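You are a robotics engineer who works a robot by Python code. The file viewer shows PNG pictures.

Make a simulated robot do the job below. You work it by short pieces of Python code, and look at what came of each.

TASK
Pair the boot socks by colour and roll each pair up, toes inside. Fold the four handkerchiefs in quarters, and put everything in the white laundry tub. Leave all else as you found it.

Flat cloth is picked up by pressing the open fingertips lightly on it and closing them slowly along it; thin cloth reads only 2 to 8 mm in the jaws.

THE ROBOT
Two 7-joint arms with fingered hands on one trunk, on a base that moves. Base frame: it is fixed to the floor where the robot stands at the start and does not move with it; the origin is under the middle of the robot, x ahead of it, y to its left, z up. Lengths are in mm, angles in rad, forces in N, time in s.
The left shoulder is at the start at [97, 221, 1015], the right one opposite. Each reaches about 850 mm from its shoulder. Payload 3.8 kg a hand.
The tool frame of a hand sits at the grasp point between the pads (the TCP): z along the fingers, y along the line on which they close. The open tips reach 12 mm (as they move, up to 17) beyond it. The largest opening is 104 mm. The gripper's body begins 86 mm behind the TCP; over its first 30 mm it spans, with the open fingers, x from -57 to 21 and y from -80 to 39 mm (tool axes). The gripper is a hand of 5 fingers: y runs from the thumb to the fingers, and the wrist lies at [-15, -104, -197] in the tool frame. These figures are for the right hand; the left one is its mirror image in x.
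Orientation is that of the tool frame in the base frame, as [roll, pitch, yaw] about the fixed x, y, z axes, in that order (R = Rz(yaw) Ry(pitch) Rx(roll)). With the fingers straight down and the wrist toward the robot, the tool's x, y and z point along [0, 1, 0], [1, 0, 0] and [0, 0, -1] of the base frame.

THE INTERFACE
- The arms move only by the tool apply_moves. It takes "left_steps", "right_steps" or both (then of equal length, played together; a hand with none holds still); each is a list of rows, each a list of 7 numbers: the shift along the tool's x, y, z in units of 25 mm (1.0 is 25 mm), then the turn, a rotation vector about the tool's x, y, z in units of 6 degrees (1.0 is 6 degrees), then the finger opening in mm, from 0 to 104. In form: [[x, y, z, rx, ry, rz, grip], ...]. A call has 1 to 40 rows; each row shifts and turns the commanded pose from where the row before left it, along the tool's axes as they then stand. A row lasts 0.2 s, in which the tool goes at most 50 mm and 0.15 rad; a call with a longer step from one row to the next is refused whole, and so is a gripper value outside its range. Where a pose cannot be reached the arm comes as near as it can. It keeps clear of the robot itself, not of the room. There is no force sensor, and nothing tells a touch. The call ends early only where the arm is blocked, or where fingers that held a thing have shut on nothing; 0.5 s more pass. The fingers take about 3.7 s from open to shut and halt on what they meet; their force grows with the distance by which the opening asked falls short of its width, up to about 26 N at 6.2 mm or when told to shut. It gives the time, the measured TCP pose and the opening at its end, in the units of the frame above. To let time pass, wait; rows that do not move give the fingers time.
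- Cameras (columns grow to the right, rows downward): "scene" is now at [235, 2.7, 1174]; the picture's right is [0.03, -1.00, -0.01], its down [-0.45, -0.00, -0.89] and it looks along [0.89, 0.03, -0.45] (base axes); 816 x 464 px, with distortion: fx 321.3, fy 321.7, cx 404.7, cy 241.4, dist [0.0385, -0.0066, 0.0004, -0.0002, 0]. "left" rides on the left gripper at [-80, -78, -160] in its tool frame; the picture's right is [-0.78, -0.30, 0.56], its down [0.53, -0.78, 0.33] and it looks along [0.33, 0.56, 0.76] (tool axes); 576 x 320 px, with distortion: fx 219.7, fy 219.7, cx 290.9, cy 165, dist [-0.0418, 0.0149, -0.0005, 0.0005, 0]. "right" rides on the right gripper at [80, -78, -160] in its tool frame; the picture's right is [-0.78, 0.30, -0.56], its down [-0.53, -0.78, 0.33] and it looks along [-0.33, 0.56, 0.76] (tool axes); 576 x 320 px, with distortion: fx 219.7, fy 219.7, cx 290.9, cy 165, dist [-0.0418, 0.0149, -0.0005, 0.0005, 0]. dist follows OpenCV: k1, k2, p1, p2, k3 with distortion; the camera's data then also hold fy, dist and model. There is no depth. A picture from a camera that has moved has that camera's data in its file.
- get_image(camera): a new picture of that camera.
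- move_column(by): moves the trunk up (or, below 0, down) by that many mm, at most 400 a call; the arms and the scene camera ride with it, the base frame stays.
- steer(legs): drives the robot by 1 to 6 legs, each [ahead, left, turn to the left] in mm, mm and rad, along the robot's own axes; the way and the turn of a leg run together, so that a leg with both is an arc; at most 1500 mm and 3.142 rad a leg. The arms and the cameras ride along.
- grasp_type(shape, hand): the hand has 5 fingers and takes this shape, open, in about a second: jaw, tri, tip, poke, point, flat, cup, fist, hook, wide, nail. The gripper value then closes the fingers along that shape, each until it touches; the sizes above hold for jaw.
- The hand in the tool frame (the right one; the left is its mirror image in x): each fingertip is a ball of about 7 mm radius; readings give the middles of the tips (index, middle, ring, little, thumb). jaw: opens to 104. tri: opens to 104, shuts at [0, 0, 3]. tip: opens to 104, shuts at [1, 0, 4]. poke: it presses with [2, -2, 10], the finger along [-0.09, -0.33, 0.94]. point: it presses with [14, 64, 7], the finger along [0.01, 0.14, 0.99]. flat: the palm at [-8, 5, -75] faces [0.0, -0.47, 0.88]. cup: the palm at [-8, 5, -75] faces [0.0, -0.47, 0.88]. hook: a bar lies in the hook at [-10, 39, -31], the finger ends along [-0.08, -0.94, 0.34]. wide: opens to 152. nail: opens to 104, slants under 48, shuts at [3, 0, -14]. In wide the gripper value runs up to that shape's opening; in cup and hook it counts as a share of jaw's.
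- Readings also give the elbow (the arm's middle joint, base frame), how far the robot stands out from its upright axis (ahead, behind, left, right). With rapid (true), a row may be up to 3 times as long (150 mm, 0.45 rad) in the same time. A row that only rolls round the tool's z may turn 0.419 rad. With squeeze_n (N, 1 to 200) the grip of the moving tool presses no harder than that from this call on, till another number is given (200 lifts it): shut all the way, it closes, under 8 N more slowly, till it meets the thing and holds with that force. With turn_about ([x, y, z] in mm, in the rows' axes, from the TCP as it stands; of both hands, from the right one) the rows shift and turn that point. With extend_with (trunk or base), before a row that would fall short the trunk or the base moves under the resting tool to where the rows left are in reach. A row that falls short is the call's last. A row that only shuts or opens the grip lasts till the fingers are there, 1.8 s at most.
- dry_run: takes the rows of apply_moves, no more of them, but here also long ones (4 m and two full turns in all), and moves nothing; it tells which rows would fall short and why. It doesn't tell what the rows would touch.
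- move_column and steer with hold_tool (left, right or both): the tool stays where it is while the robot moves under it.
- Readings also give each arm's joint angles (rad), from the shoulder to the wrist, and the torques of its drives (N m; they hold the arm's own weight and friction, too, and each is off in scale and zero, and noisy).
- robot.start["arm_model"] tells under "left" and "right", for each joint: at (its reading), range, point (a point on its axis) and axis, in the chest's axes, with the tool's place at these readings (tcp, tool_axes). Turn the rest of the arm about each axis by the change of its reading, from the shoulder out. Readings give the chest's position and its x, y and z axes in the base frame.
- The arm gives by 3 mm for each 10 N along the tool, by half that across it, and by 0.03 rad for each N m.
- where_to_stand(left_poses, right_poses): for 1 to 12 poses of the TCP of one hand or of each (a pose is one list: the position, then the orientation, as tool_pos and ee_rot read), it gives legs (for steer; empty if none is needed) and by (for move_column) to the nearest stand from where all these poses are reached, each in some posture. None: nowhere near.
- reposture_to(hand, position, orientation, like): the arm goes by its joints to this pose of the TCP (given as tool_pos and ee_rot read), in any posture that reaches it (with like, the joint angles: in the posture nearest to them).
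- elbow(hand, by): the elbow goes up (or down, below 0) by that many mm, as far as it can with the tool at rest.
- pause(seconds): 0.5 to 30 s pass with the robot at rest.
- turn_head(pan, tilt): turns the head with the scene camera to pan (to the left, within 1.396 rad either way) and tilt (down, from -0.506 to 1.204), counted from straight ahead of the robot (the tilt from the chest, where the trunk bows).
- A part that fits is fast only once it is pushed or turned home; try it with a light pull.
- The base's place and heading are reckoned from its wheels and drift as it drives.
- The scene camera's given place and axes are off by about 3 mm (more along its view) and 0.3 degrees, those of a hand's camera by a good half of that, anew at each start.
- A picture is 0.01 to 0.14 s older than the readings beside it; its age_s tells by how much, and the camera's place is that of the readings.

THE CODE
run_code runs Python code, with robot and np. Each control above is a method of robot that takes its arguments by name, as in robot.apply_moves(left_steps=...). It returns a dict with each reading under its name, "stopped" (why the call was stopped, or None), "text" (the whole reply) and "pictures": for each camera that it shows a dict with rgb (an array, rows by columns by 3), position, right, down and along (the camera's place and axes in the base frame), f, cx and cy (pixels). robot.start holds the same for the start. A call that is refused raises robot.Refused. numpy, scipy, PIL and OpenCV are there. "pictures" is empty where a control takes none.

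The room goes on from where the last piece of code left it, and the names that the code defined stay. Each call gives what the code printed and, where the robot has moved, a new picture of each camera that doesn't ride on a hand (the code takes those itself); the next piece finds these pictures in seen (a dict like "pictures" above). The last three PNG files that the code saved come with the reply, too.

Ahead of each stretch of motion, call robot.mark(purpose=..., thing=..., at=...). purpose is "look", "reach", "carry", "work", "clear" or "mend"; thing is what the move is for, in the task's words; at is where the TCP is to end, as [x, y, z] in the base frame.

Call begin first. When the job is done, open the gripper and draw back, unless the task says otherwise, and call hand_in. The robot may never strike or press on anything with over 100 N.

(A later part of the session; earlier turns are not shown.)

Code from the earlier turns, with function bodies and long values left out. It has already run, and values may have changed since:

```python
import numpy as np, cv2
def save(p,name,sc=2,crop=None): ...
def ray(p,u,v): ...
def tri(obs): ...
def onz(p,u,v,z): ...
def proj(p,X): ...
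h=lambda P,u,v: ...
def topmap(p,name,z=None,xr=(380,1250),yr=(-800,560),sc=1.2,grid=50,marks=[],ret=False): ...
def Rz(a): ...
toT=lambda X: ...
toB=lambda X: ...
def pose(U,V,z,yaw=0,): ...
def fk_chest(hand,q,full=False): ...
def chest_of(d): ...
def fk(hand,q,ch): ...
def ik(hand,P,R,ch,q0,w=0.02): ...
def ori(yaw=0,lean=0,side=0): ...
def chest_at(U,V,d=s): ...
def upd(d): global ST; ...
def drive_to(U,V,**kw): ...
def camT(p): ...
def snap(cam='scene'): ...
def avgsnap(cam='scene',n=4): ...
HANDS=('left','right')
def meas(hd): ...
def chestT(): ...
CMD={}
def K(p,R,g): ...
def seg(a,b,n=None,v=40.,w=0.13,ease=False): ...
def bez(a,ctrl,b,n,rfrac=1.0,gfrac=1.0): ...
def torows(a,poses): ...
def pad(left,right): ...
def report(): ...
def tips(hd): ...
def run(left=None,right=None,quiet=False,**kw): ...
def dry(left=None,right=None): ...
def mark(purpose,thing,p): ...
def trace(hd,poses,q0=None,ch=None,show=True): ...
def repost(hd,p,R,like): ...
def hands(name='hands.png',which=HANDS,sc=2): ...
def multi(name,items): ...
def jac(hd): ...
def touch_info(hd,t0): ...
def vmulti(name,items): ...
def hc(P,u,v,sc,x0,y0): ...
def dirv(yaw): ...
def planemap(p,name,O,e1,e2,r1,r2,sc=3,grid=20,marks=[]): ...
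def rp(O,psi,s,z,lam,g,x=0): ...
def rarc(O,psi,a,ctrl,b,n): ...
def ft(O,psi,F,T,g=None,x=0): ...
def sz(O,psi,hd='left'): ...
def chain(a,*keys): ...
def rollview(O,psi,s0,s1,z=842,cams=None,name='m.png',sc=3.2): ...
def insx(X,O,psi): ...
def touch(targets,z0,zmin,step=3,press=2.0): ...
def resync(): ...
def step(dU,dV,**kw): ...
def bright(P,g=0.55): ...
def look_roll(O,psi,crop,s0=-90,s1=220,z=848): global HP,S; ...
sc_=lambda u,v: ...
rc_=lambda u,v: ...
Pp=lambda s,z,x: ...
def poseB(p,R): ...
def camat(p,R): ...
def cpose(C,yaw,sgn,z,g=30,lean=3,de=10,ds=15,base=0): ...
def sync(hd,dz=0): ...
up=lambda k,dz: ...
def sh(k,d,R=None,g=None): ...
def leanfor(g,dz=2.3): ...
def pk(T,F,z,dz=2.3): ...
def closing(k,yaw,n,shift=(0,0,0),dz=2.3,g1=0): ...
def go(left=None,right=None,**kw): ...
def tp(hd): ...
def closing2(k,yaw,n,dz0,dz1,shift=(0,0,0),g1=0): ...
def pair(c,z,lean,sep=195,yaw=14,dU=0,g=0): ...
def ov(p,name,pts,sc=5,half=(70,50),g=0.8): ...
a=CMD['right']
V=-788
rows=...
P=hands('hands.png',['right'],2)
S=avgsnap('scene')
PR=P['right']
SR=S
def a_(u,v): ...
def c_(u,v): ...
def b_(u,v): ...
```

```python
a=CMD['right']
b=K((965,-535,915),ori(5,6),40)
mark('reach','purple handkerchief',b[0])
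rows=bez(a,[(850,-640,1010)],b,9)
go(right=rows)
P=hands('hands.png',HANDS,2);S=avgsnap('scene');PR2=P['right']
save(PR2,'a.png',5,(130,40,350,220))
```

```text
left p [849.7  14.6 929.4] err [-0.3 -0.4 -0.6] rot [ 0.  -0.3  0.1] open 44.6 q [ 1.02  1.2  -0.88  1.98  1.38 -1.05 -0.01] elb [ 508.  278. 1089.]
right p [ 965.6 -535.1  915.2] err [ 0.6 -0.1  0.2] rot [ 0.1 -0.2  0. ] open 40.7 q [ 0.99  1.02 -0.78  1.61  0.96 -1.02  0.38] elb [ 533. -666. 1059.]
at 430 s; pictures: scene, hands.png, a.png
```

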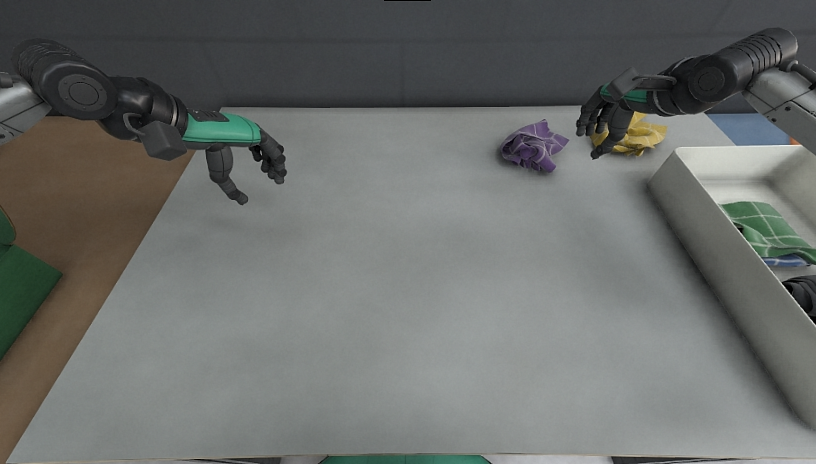

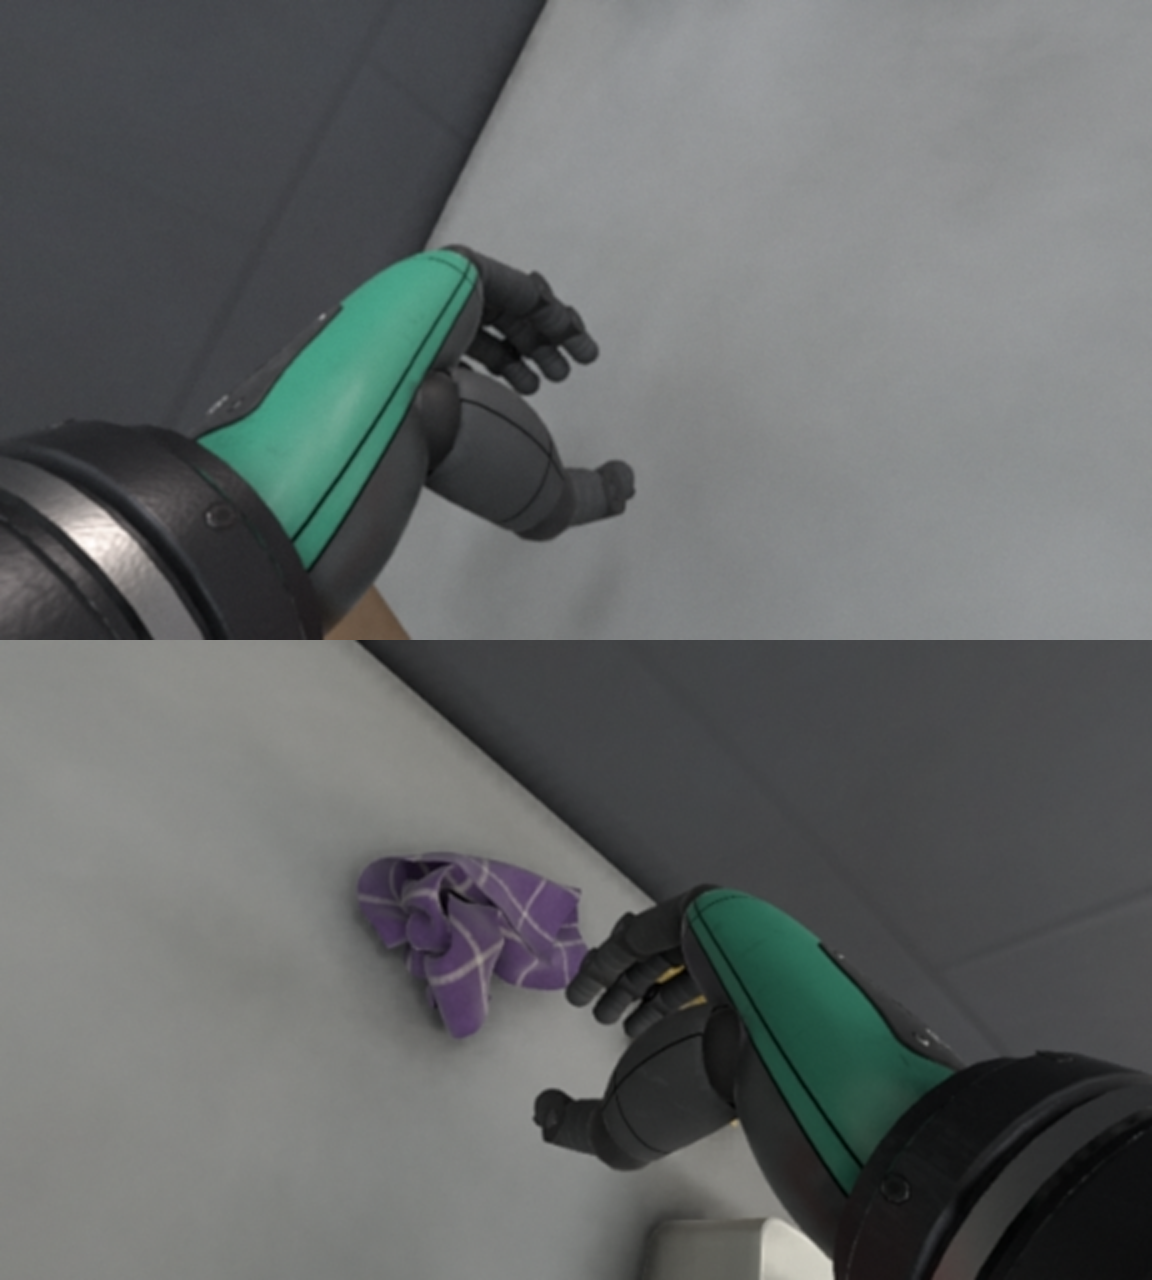

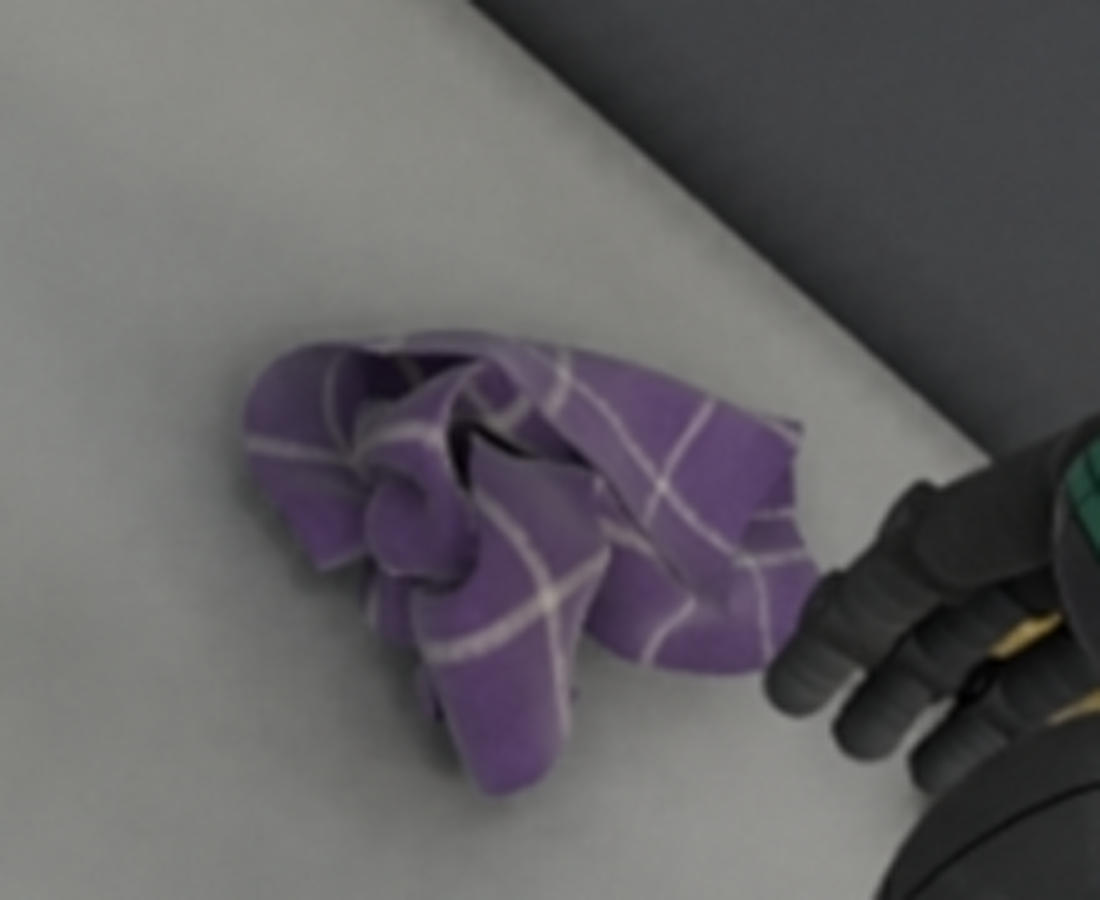

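```python
def d_(u,v):return (PR2,130+u/5-.5,40+v/5-.5)
for n,o in dict(cross=[d_(548,600),b_(318,122)],lineend=[d_(563,740),b_(357,250)],tip=[d_(577,692),b_(393,262)],endL=[d_(492,793),b_(285,272)],lineL=[d_(432,655),b_(215,135)],lineR=[d_(607,552),b_(390,122)],e1_82=[d_(647,662),b_(465,263)],x2=[d_(660,487),b_(480,145)],x=[d_(750,560),b_(587,232)],c2=[d_(802,427),b_(622,132)],nearL=[d_(322,570),b_(160,122)]).items():
    X,r=tri(o);print(n,X.round(1),r)
save(dict(rgb=(255*(PR2['rgb']/255.)**.7).astype(np.uint8)),'a.png',10,(175,100,285,205))
save(dict(rgb=(255*(PR['rgb']/255.)**.7).astype(np.uint8)),'b.png',10,(70,0,200,70))
save(dict(rgb=(255*(avgsnap('scene',8)['rgb']/255.)**.7).astype(np.uint8)),'c.png',12,(495,112,575,180))
```

```text
cross [1016.1 -486.3  861.1] [0.1, 0.1]
lineend [1002.6 -510.3  837.8] [0.1, 0.1]
tip [1025.4 -509.7  821.9] [1.0, 1.0]
endL [ 982.7 -503.   832.4] [0.9, 0.9]
lineL [ 992.  -473.4  853.5] [0.2, 0.2]
lineR [1041.5 -492.1  857.4] [0.1, 0.1]
e1_82 [1046.5 -522.   822.3] [1.2, 1.2]
x2 [1089.6 -496.9  836. ] [1.2, 1.2]
x [1103.6 -535.3  822. ] [0.7, 0.7]
c2 [1139.1 -522.9  846.9] [1.5, 1.5]
nearL [1010.7 -442.4  825.2] [0.5, 0.5]
at 430 s; pictures: a.png, b.png, c.png
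```

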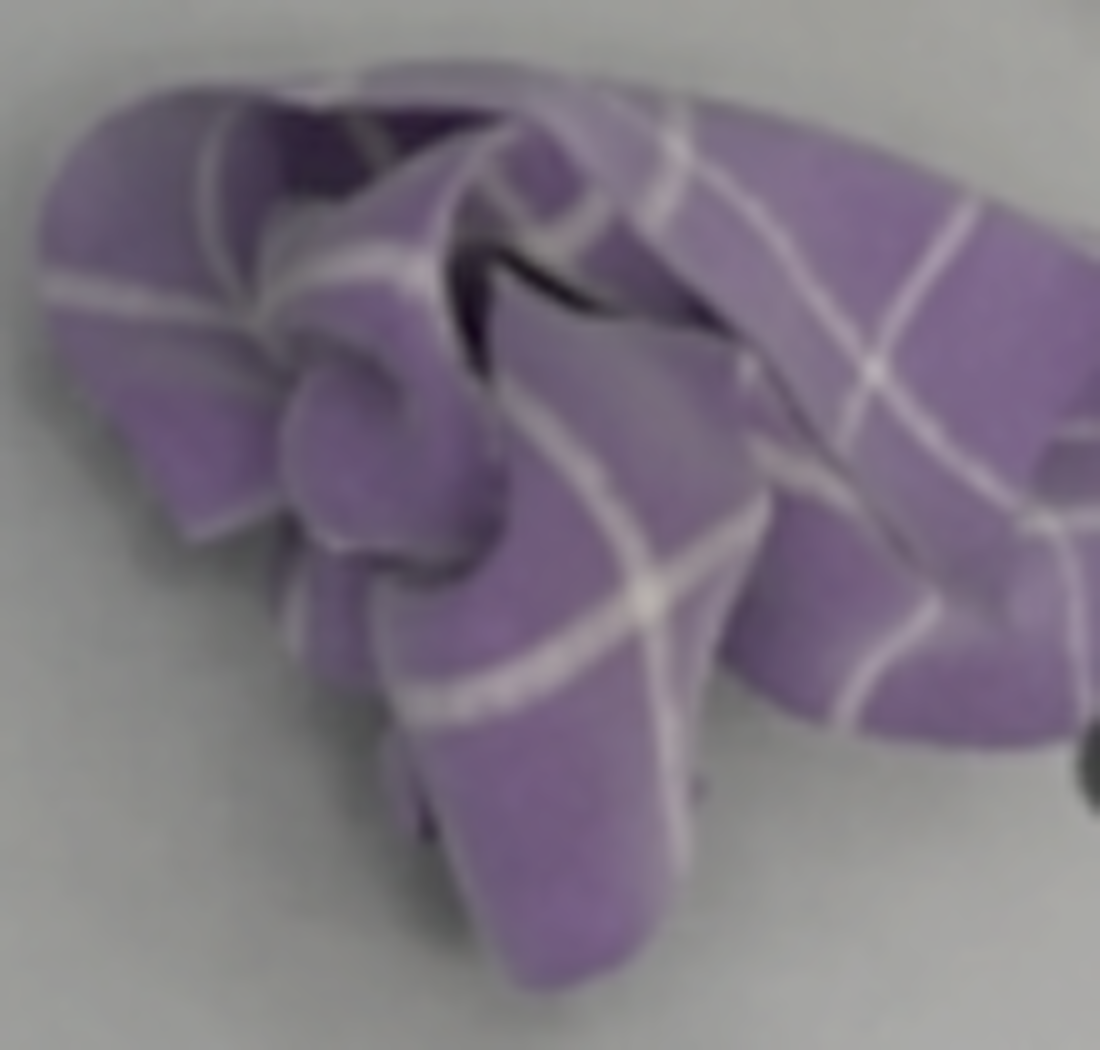

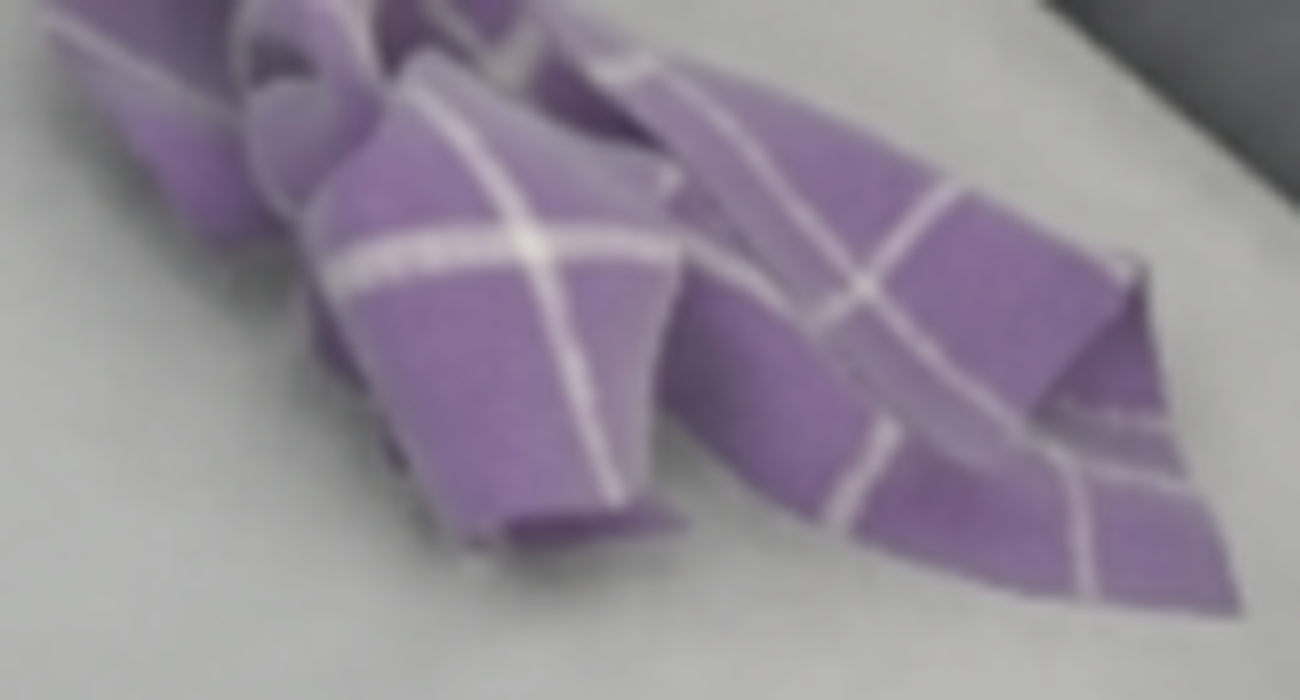

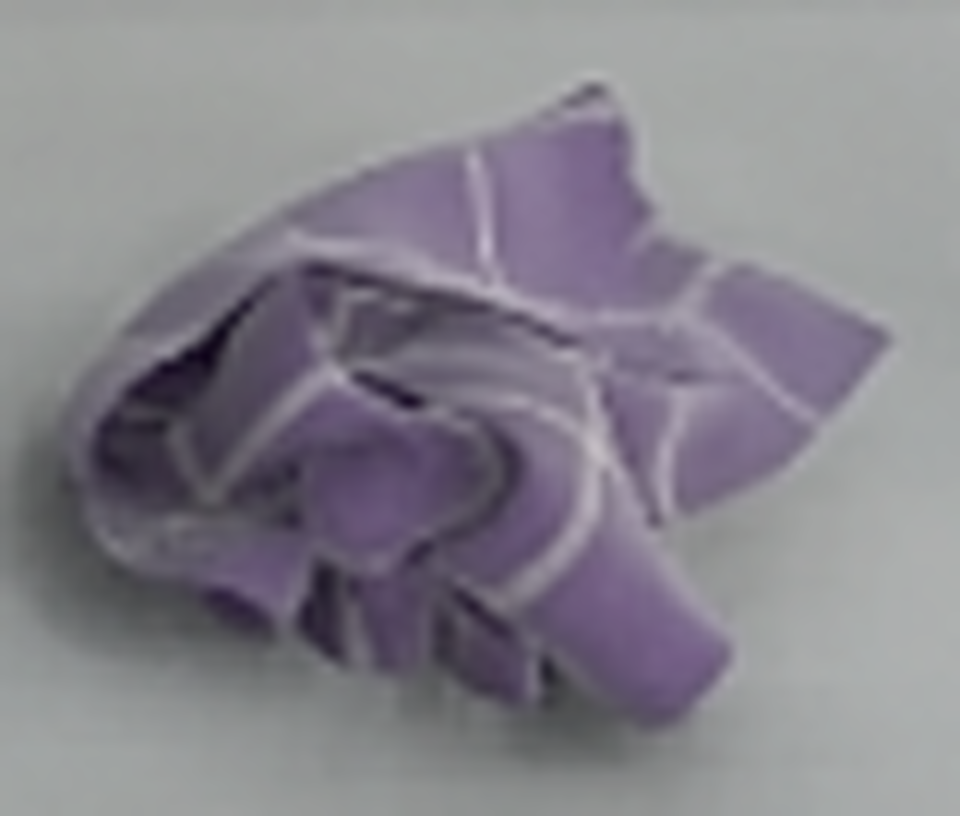

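```python
a=CMD['right']
g=K((1000,-499,843),ori(-28,2),52)
mark('reach','purple handkerchief',g[0])
rows=bez(a,[(998,-500,915)],g,6,rfrac=.75,gfrac=.5)
rows+=closing2(g,-28,9,1.5,.3,g1=0)+[K(g[0],ori(-28,1),0)]*2
go(right=rows)
P=hands('hands.png',['right'],2);S=avgsnap('scene');save(S,'a.png',6,(470,80,640,200))
```

```text
left p [850.1  14.8 929.1] err [ 0.1 -0.2 -0.9] rot [ 0.  -0.3  0.1] open 44.6 q [ 1.02  1.2  -0.88  1.98  1.38 -1.05 -0.01] elb [ 508.  278. 1089.]
right p [1001.7 -499.5  843.1] err [ 1.7 -0.5  0.1] rot [ 0.1 -0.1  0.2] open 10.1 q [ 1.04  0.66 -0.88  1.36  0.48 -1.3   1.01] elb [ 596. -590. 1020.]
at 436 s; pictures: scene, hands.png, a.png
```

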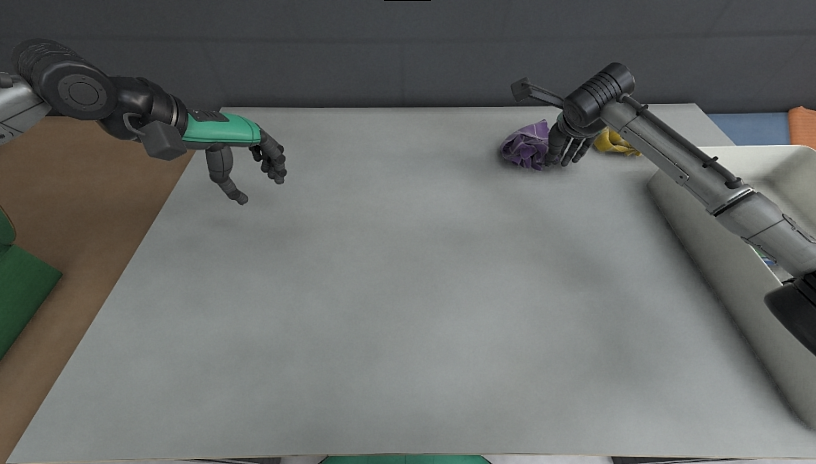

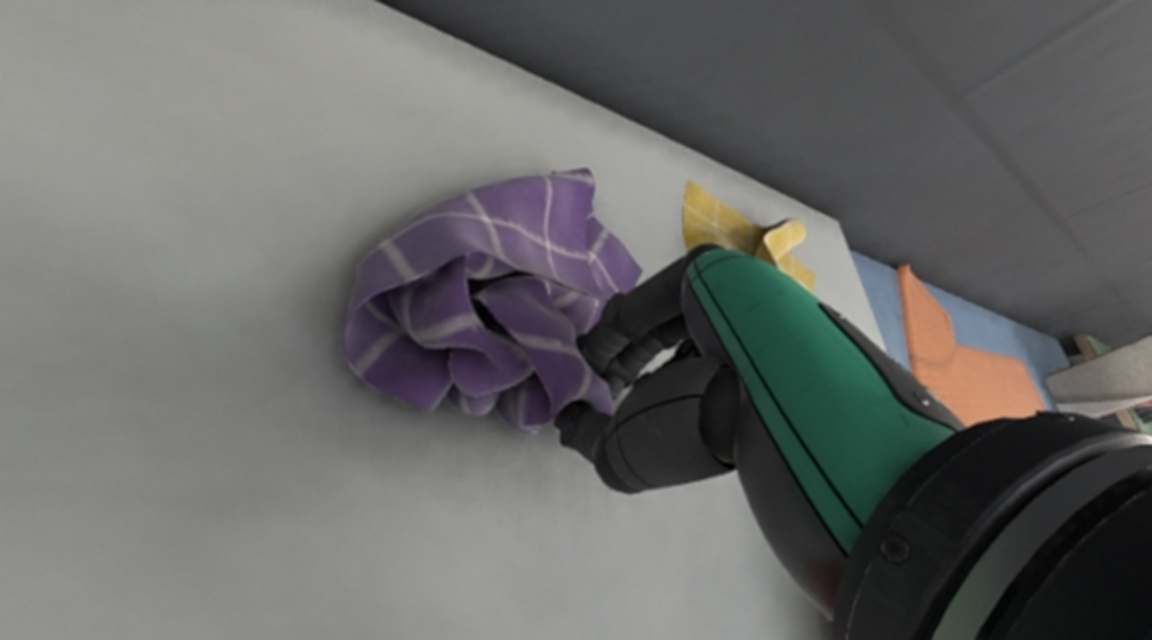

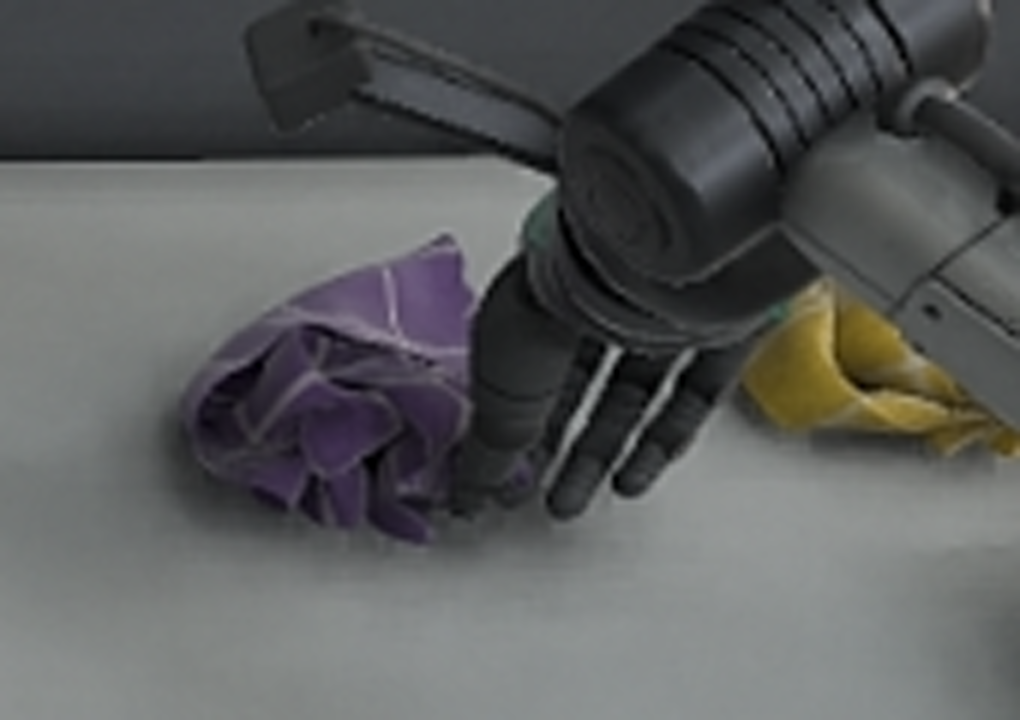

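```python
a=CMD['right']
b=K((800,-250,900),ori(15,0),0)
mark('work','purple handkerchief',b[0])
rows=[a]+bez(a,[(960,-490,930),(850,-400,960)],b,12)
go(right=rows)
P=hands('hands.png',HANDS,2);S=avgsnap('scene');save(S,'a.png',4,(340,110,640,300))
```

```text
left p [850.1  14.6 929.3] err [ 0.1 -0.4 -0.7] rot [ 0.  -0.3  0.1] open 44.6 q [ 1.02  1.2  -0.88  1.98  1.38 -1.05 -0.01] elb [ 508.  278. 1090.]
right p [ 801.5 -250.9  899.6] err [ 1.5 -0.9 -0.4] rot [ 0.1 -0.2  0.1] open 6.5 q [ 0.97  0.65 -1.03  2.17  0.57 -1.53  0.93] elb [ 587. -586. 1001.]
at 440 s; pictures: scene, hands.png, a.png
```

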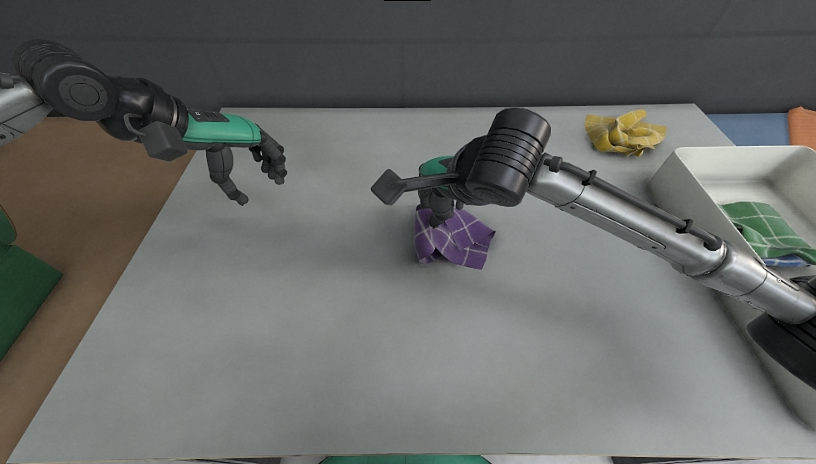

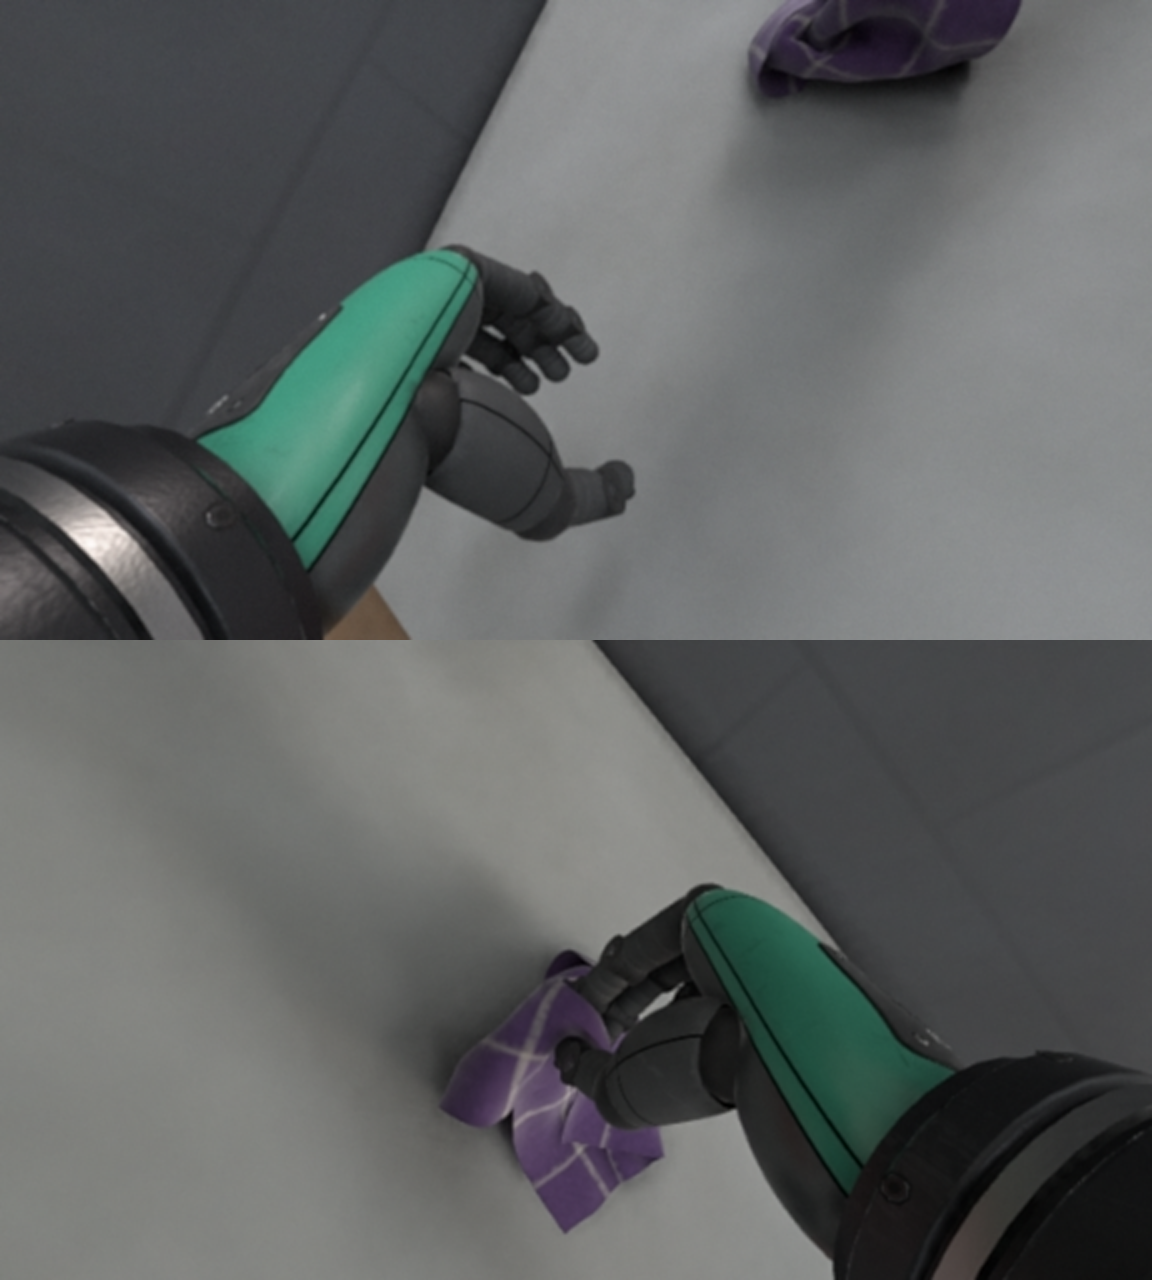

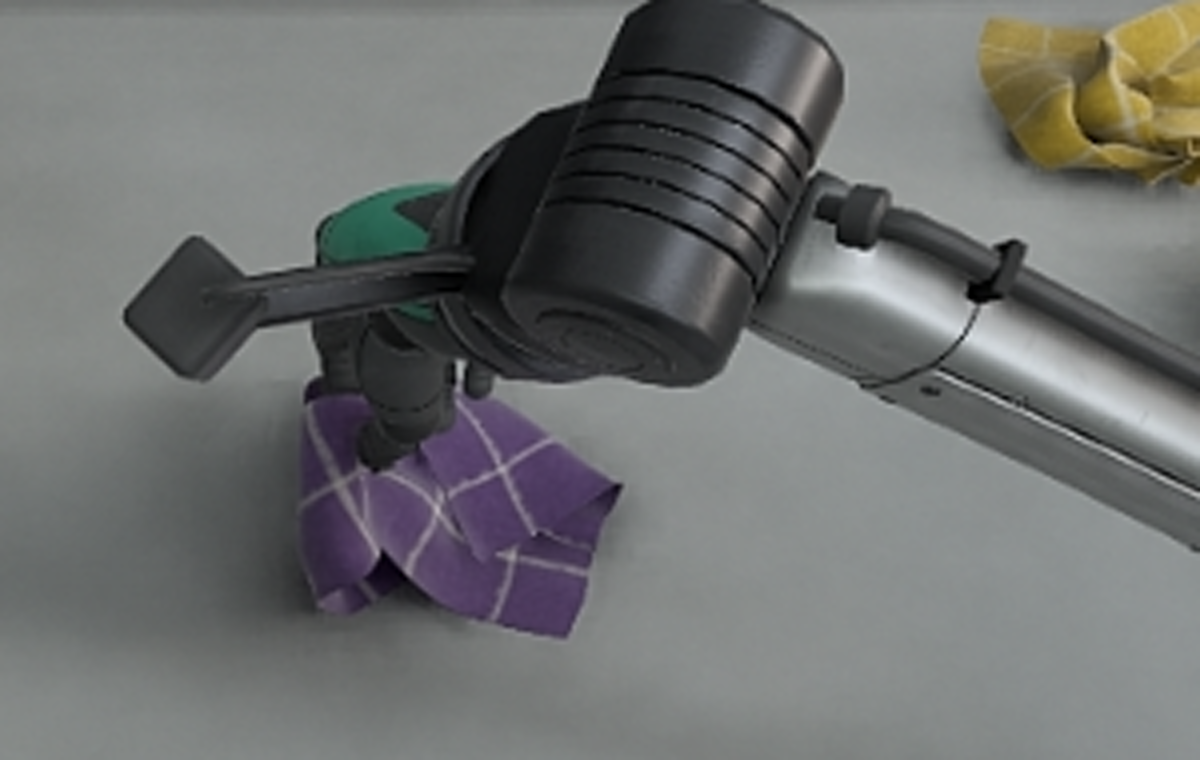

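```python
B0=onz(S,482,269,828);print(B0)
a=CMD['right']
mark('clear','purple handkerchief',(815,-245,872))
rows=chain(a,(K((815,-245,872),ori(15,0),0),2),(K((815,-245,872),ori(15,0),28),5))
b=K((B0[0]+35,B0[1]+10,905),ori(15,2),28)
run(right=rows,quiet=True)
mark('reach','purple handkerchief',b[0])
rows=bez(CMD['right'],[(815,-245,935),(b[0][0],b[0][1],935)],b,6)
go(right=rows)
P=hands('hands.png',HANDS,2);S=avgsnap('scene');save(S,'a.png',4,(340,110,640,300))
```

```text
[ 761.88063486 -335.94713122  828.        ]
left p [850.   14.8 929.2] err [ 0.  -0.2 -0.8] rot [ 0.  -0.3  0.1] open 44.6 q [ 1.02  1.2  -0.88  1.98  1.38 -1.05 -0.01] elb [ 508.  278. 1089.]
right p [ 797.4 -327.1  904. ] err [ 0.5 -1.2 -1. ] rot [-0.1 -0.4  0.1] open 28.4 q [ 0.89  0.95 -0.92  2.3   0.67 -1.37  0.87] elb [ 535. -652. 1029.]
at 444 s; pictures: scene, hands.png, a.png
```

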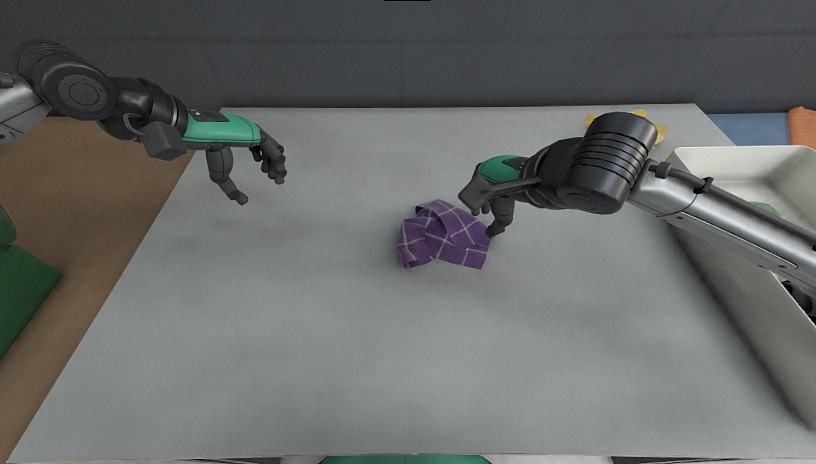

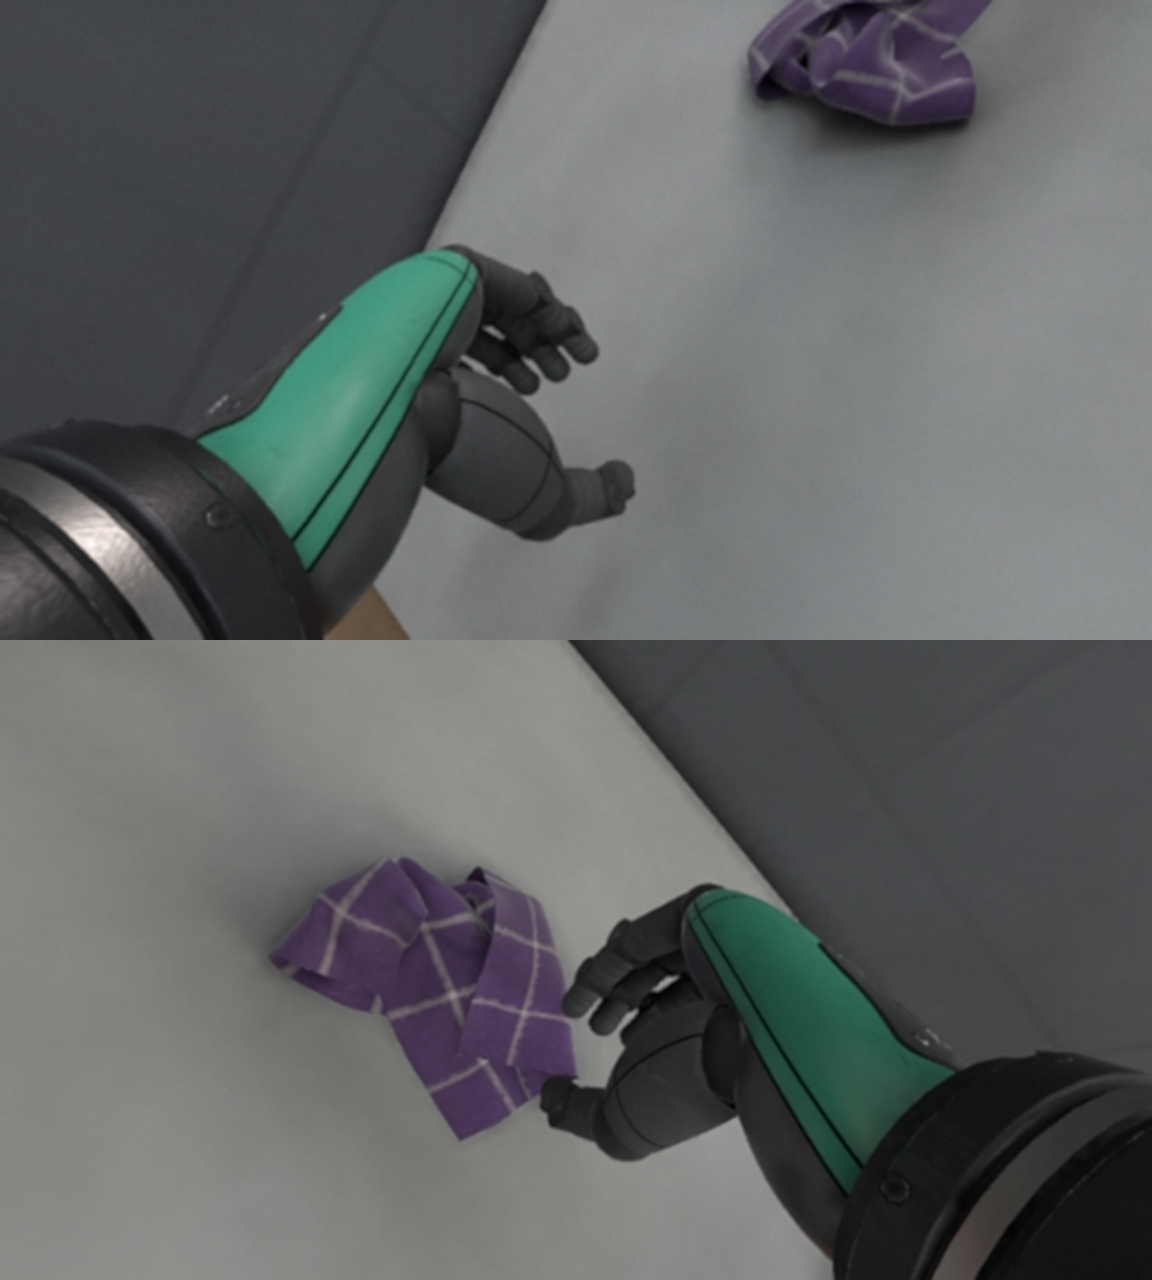

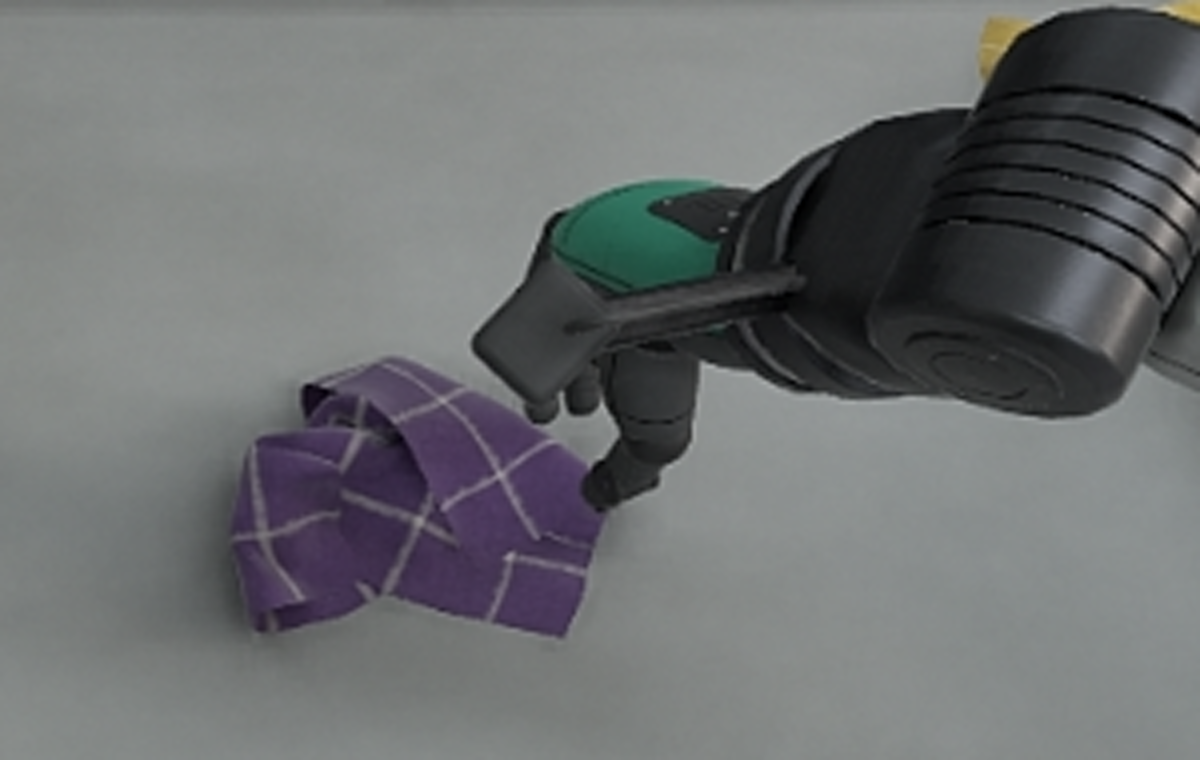

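```python
PR=P['right'];PL=P['left']
topmap(dict(PR,rgb=(255*(PR['rgb']/255.)**.75).astype(np.uint8)),'a.png',828,(730,900),(-380,-170),5,10)
def a_(u,v):return (S,340+u/4-.5,110+v/4-.5)
def b_(u,v):return (PR,u/2-.5,(v-640)/2-.5)
for n,o in dict(B=[a_(566,637),b_(461,1140)],x=[a_(510,555),b_(484,1061)],e37=[a_(490,620),b_(428,1090)],f37=[a_(585,572),b_(513,1110)],x2=[a_(502,473),b_(525,1014)],x3=[a_(422,522),b_(455,994)],xt=[a_(265,537),b_(340,913)],le=[a_(301,598),b_(327,976)],tip=[a_(372,597),b_(375,1010)],e82=[a_(385,594),b_(389,1016)]).items():
    X,r=tri(o);print(n,X.round(1),r,onz(*o[1],828).round())
```

```text
B [ 760.  -332.3  831.5] [1.1, 1.1] [ 761. -332.  828.]
x [ 796.1 -313.4  838.8] [0.6, 0.6] [ 801. -315.  828.]
e37 [ 765.8 -301.7  835.9] [0.8, 0.8] [ 768. -302.  828.]
f37 [ 788.1 -343.6  837.1] [0.9, 0.9] [ 792. -346.  828.]
x2 [ 818.9 -309.   865.4] [0.3, 0.3] [ 842. -315.  828.]
x3 [ 808.3 -276.6  846.4] [0.7, 0.7] [ 818. -276.  828.]
xt [ 792.2 -211.2  856.7] [0.7, 0.7] [ 805. -203.  828.]
le [ 773.3 -226.7  839.2] [1.7, 1.7] [ 776. -226.  828.]
tip [ 776.7 -254.7  836.7] [0.3, 0.3] [ 780. -254.  828.]
e82 [ 781.4 -261.   831.7] [0.0, 0.0] [ 783. -261.  828.]
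at 444 s; pictures: a.png
```

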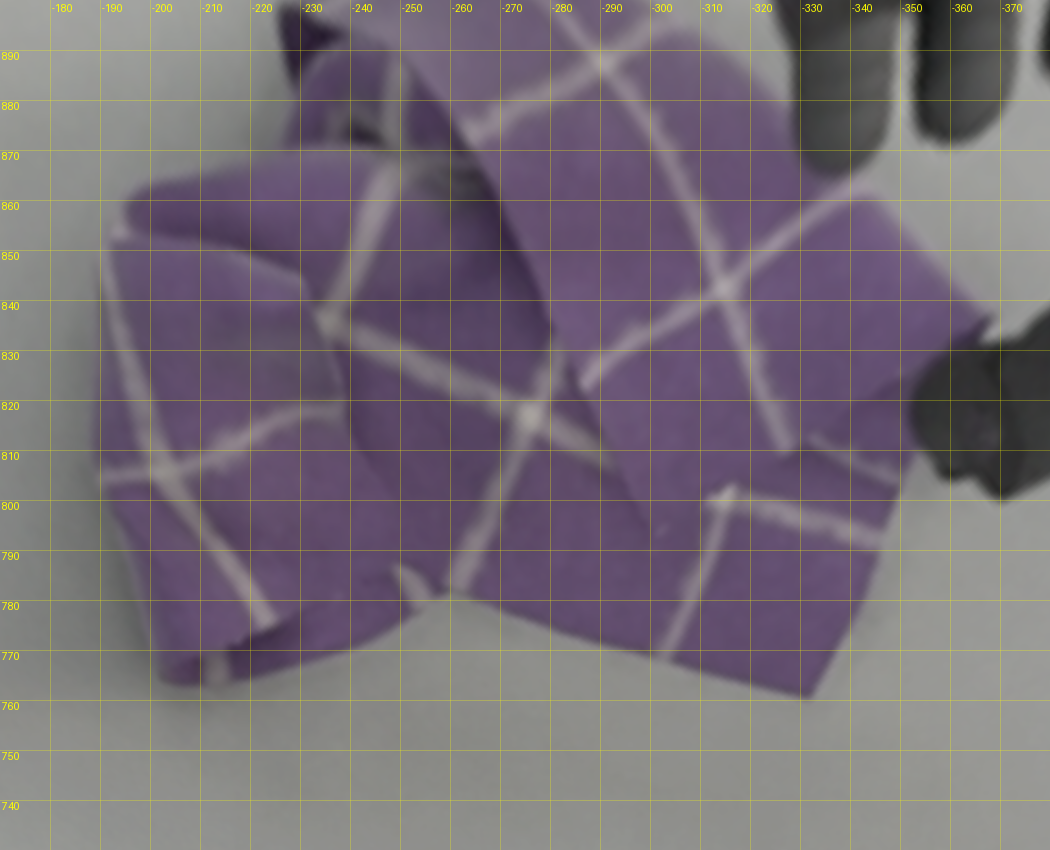

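```python
for n,o in dict(De3=[a_(440,510),b_(476,996)],De2=[a_(538,538),b_(511,1064)],A2=[a_(340,515),b_(402,941)],pl=[a_(595,546),b_(537,1095)]).items():
    X,r=tri(o);print(n,X.round(1),r)
for z in (838,843,848):print(onz(*b_(461,1053),z).round(1))
save(dict(rgb=(255*(avgsnap('scene',8)['rgb']/255.)**.7).astype(np.uint8)),'a.png',10,(390,190,500,280))
save(dict(rgb=(255*(avgsnap('right',8)['rgb']/255.)**.7).astype(np.uint8)),'b.png',7,(125,100,300,260))
```

```text
De3 [ 820.3 -285.9  839.2] [0.9, 0.9]
De2 [ 808.4 -327.5  833.8] [0.7, 0.7]
A2 [ 799.3 -240.9  863.8] [0.8, 0.8]
pl [ 810.1 -354.1  825. ] [0.7, 0.7]
[ 790.9 -300.6  838. ]
[ 788.8 -300.   843. ]
[ 786.7 -299.4  848. ]
at 444 s; pictures: a.png, b.png
```

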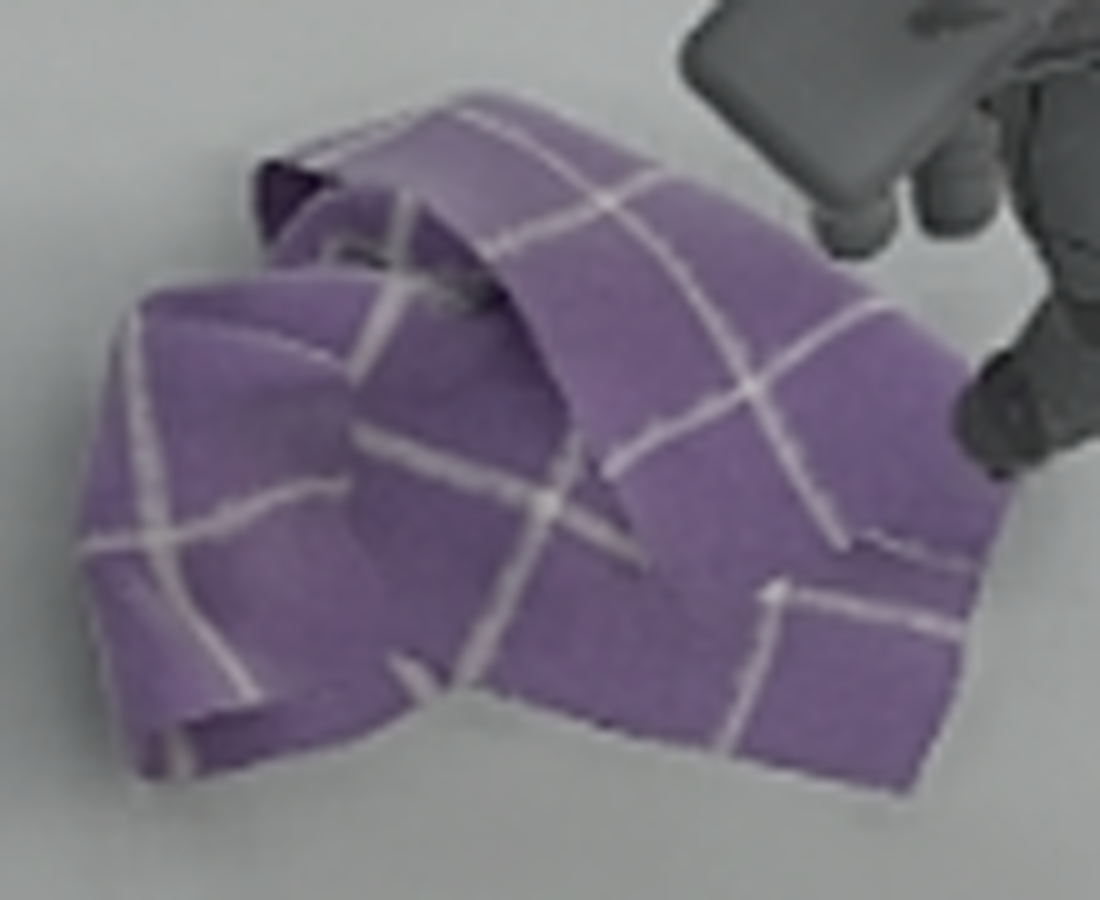

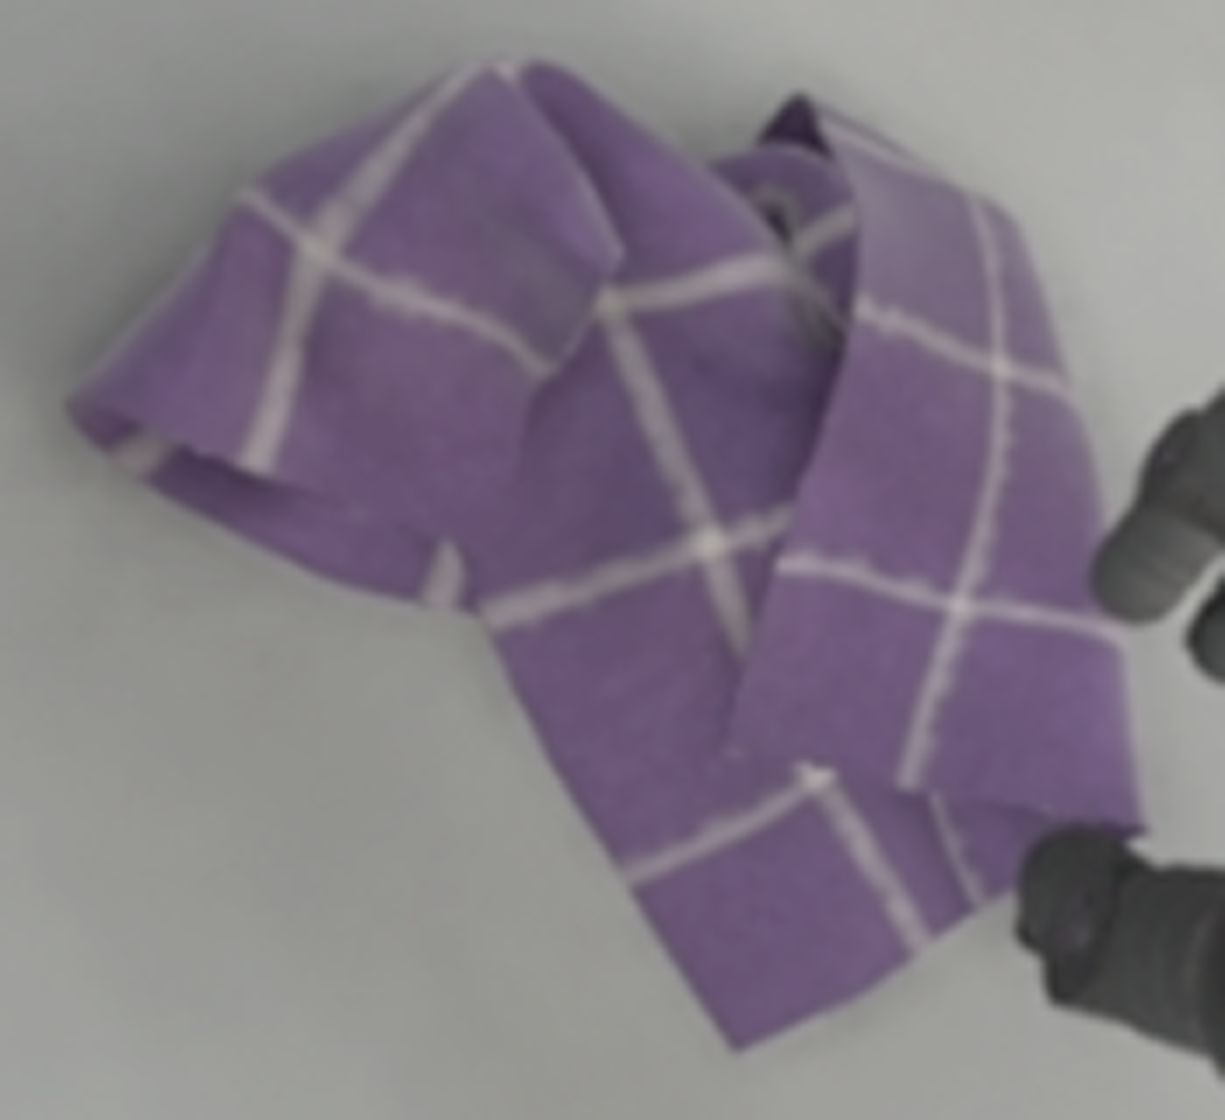

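```python
a=CMD['right']
g,yw=pk((776,-328.5),(788.7,-284.3),833,-0.5);print(g[0],yw,g[2])
mark('reach','purple handkerchief',g[0])
rows=bez(a,[(g[0][0]-3,g[0][1],895)],up(g,14),8,rfrac=1,gfrac=.5)+seg(up(g,14),g,2)
rows+=closing2(g,yw,4,-.5,0,g1=15)
go(right=rows)
P={a:avgsnap(a,3) for a in HANDS};S=avgsnap('scene')
T=tips('right');print(tp('right'))
print(ov(S,'a.png',T,7,(80,50)),ov(P['right'],'b.png',T,6,(90,70)))
```

```text
[ 782.35 -306.4   833.  ] 73.96903698898603 30.98836809455191
left p [849.7  15.1 929.2] err [-0.3  0.1 -0.8] rot [ 0.  -0.3  0.1] open 44.6 q [ 1.02  1.2  -0.88  1.98  1.38 -1.05 -0.01] elb [ 508.  278. 1089.]
right p [ 783.9 -306.1  836.6] err [1.6 0.3 3.6] rot [ 0.3 -0.2  0.3] open 18.7 q [ 0.92  0.93 -1.02  1.96  1.41 -1.03 -0.49] elb [ 539. -648. 1028.]
[[781.8, -290.7, 833.2], [798.5, -293.9, 833.2], [780.8, -313.5, 836.8]]
(np.int64(378), np.int64(196)) (np.int64(212), np.int64(131))
at 447 s; pictures: scene, a.png, b.png
```

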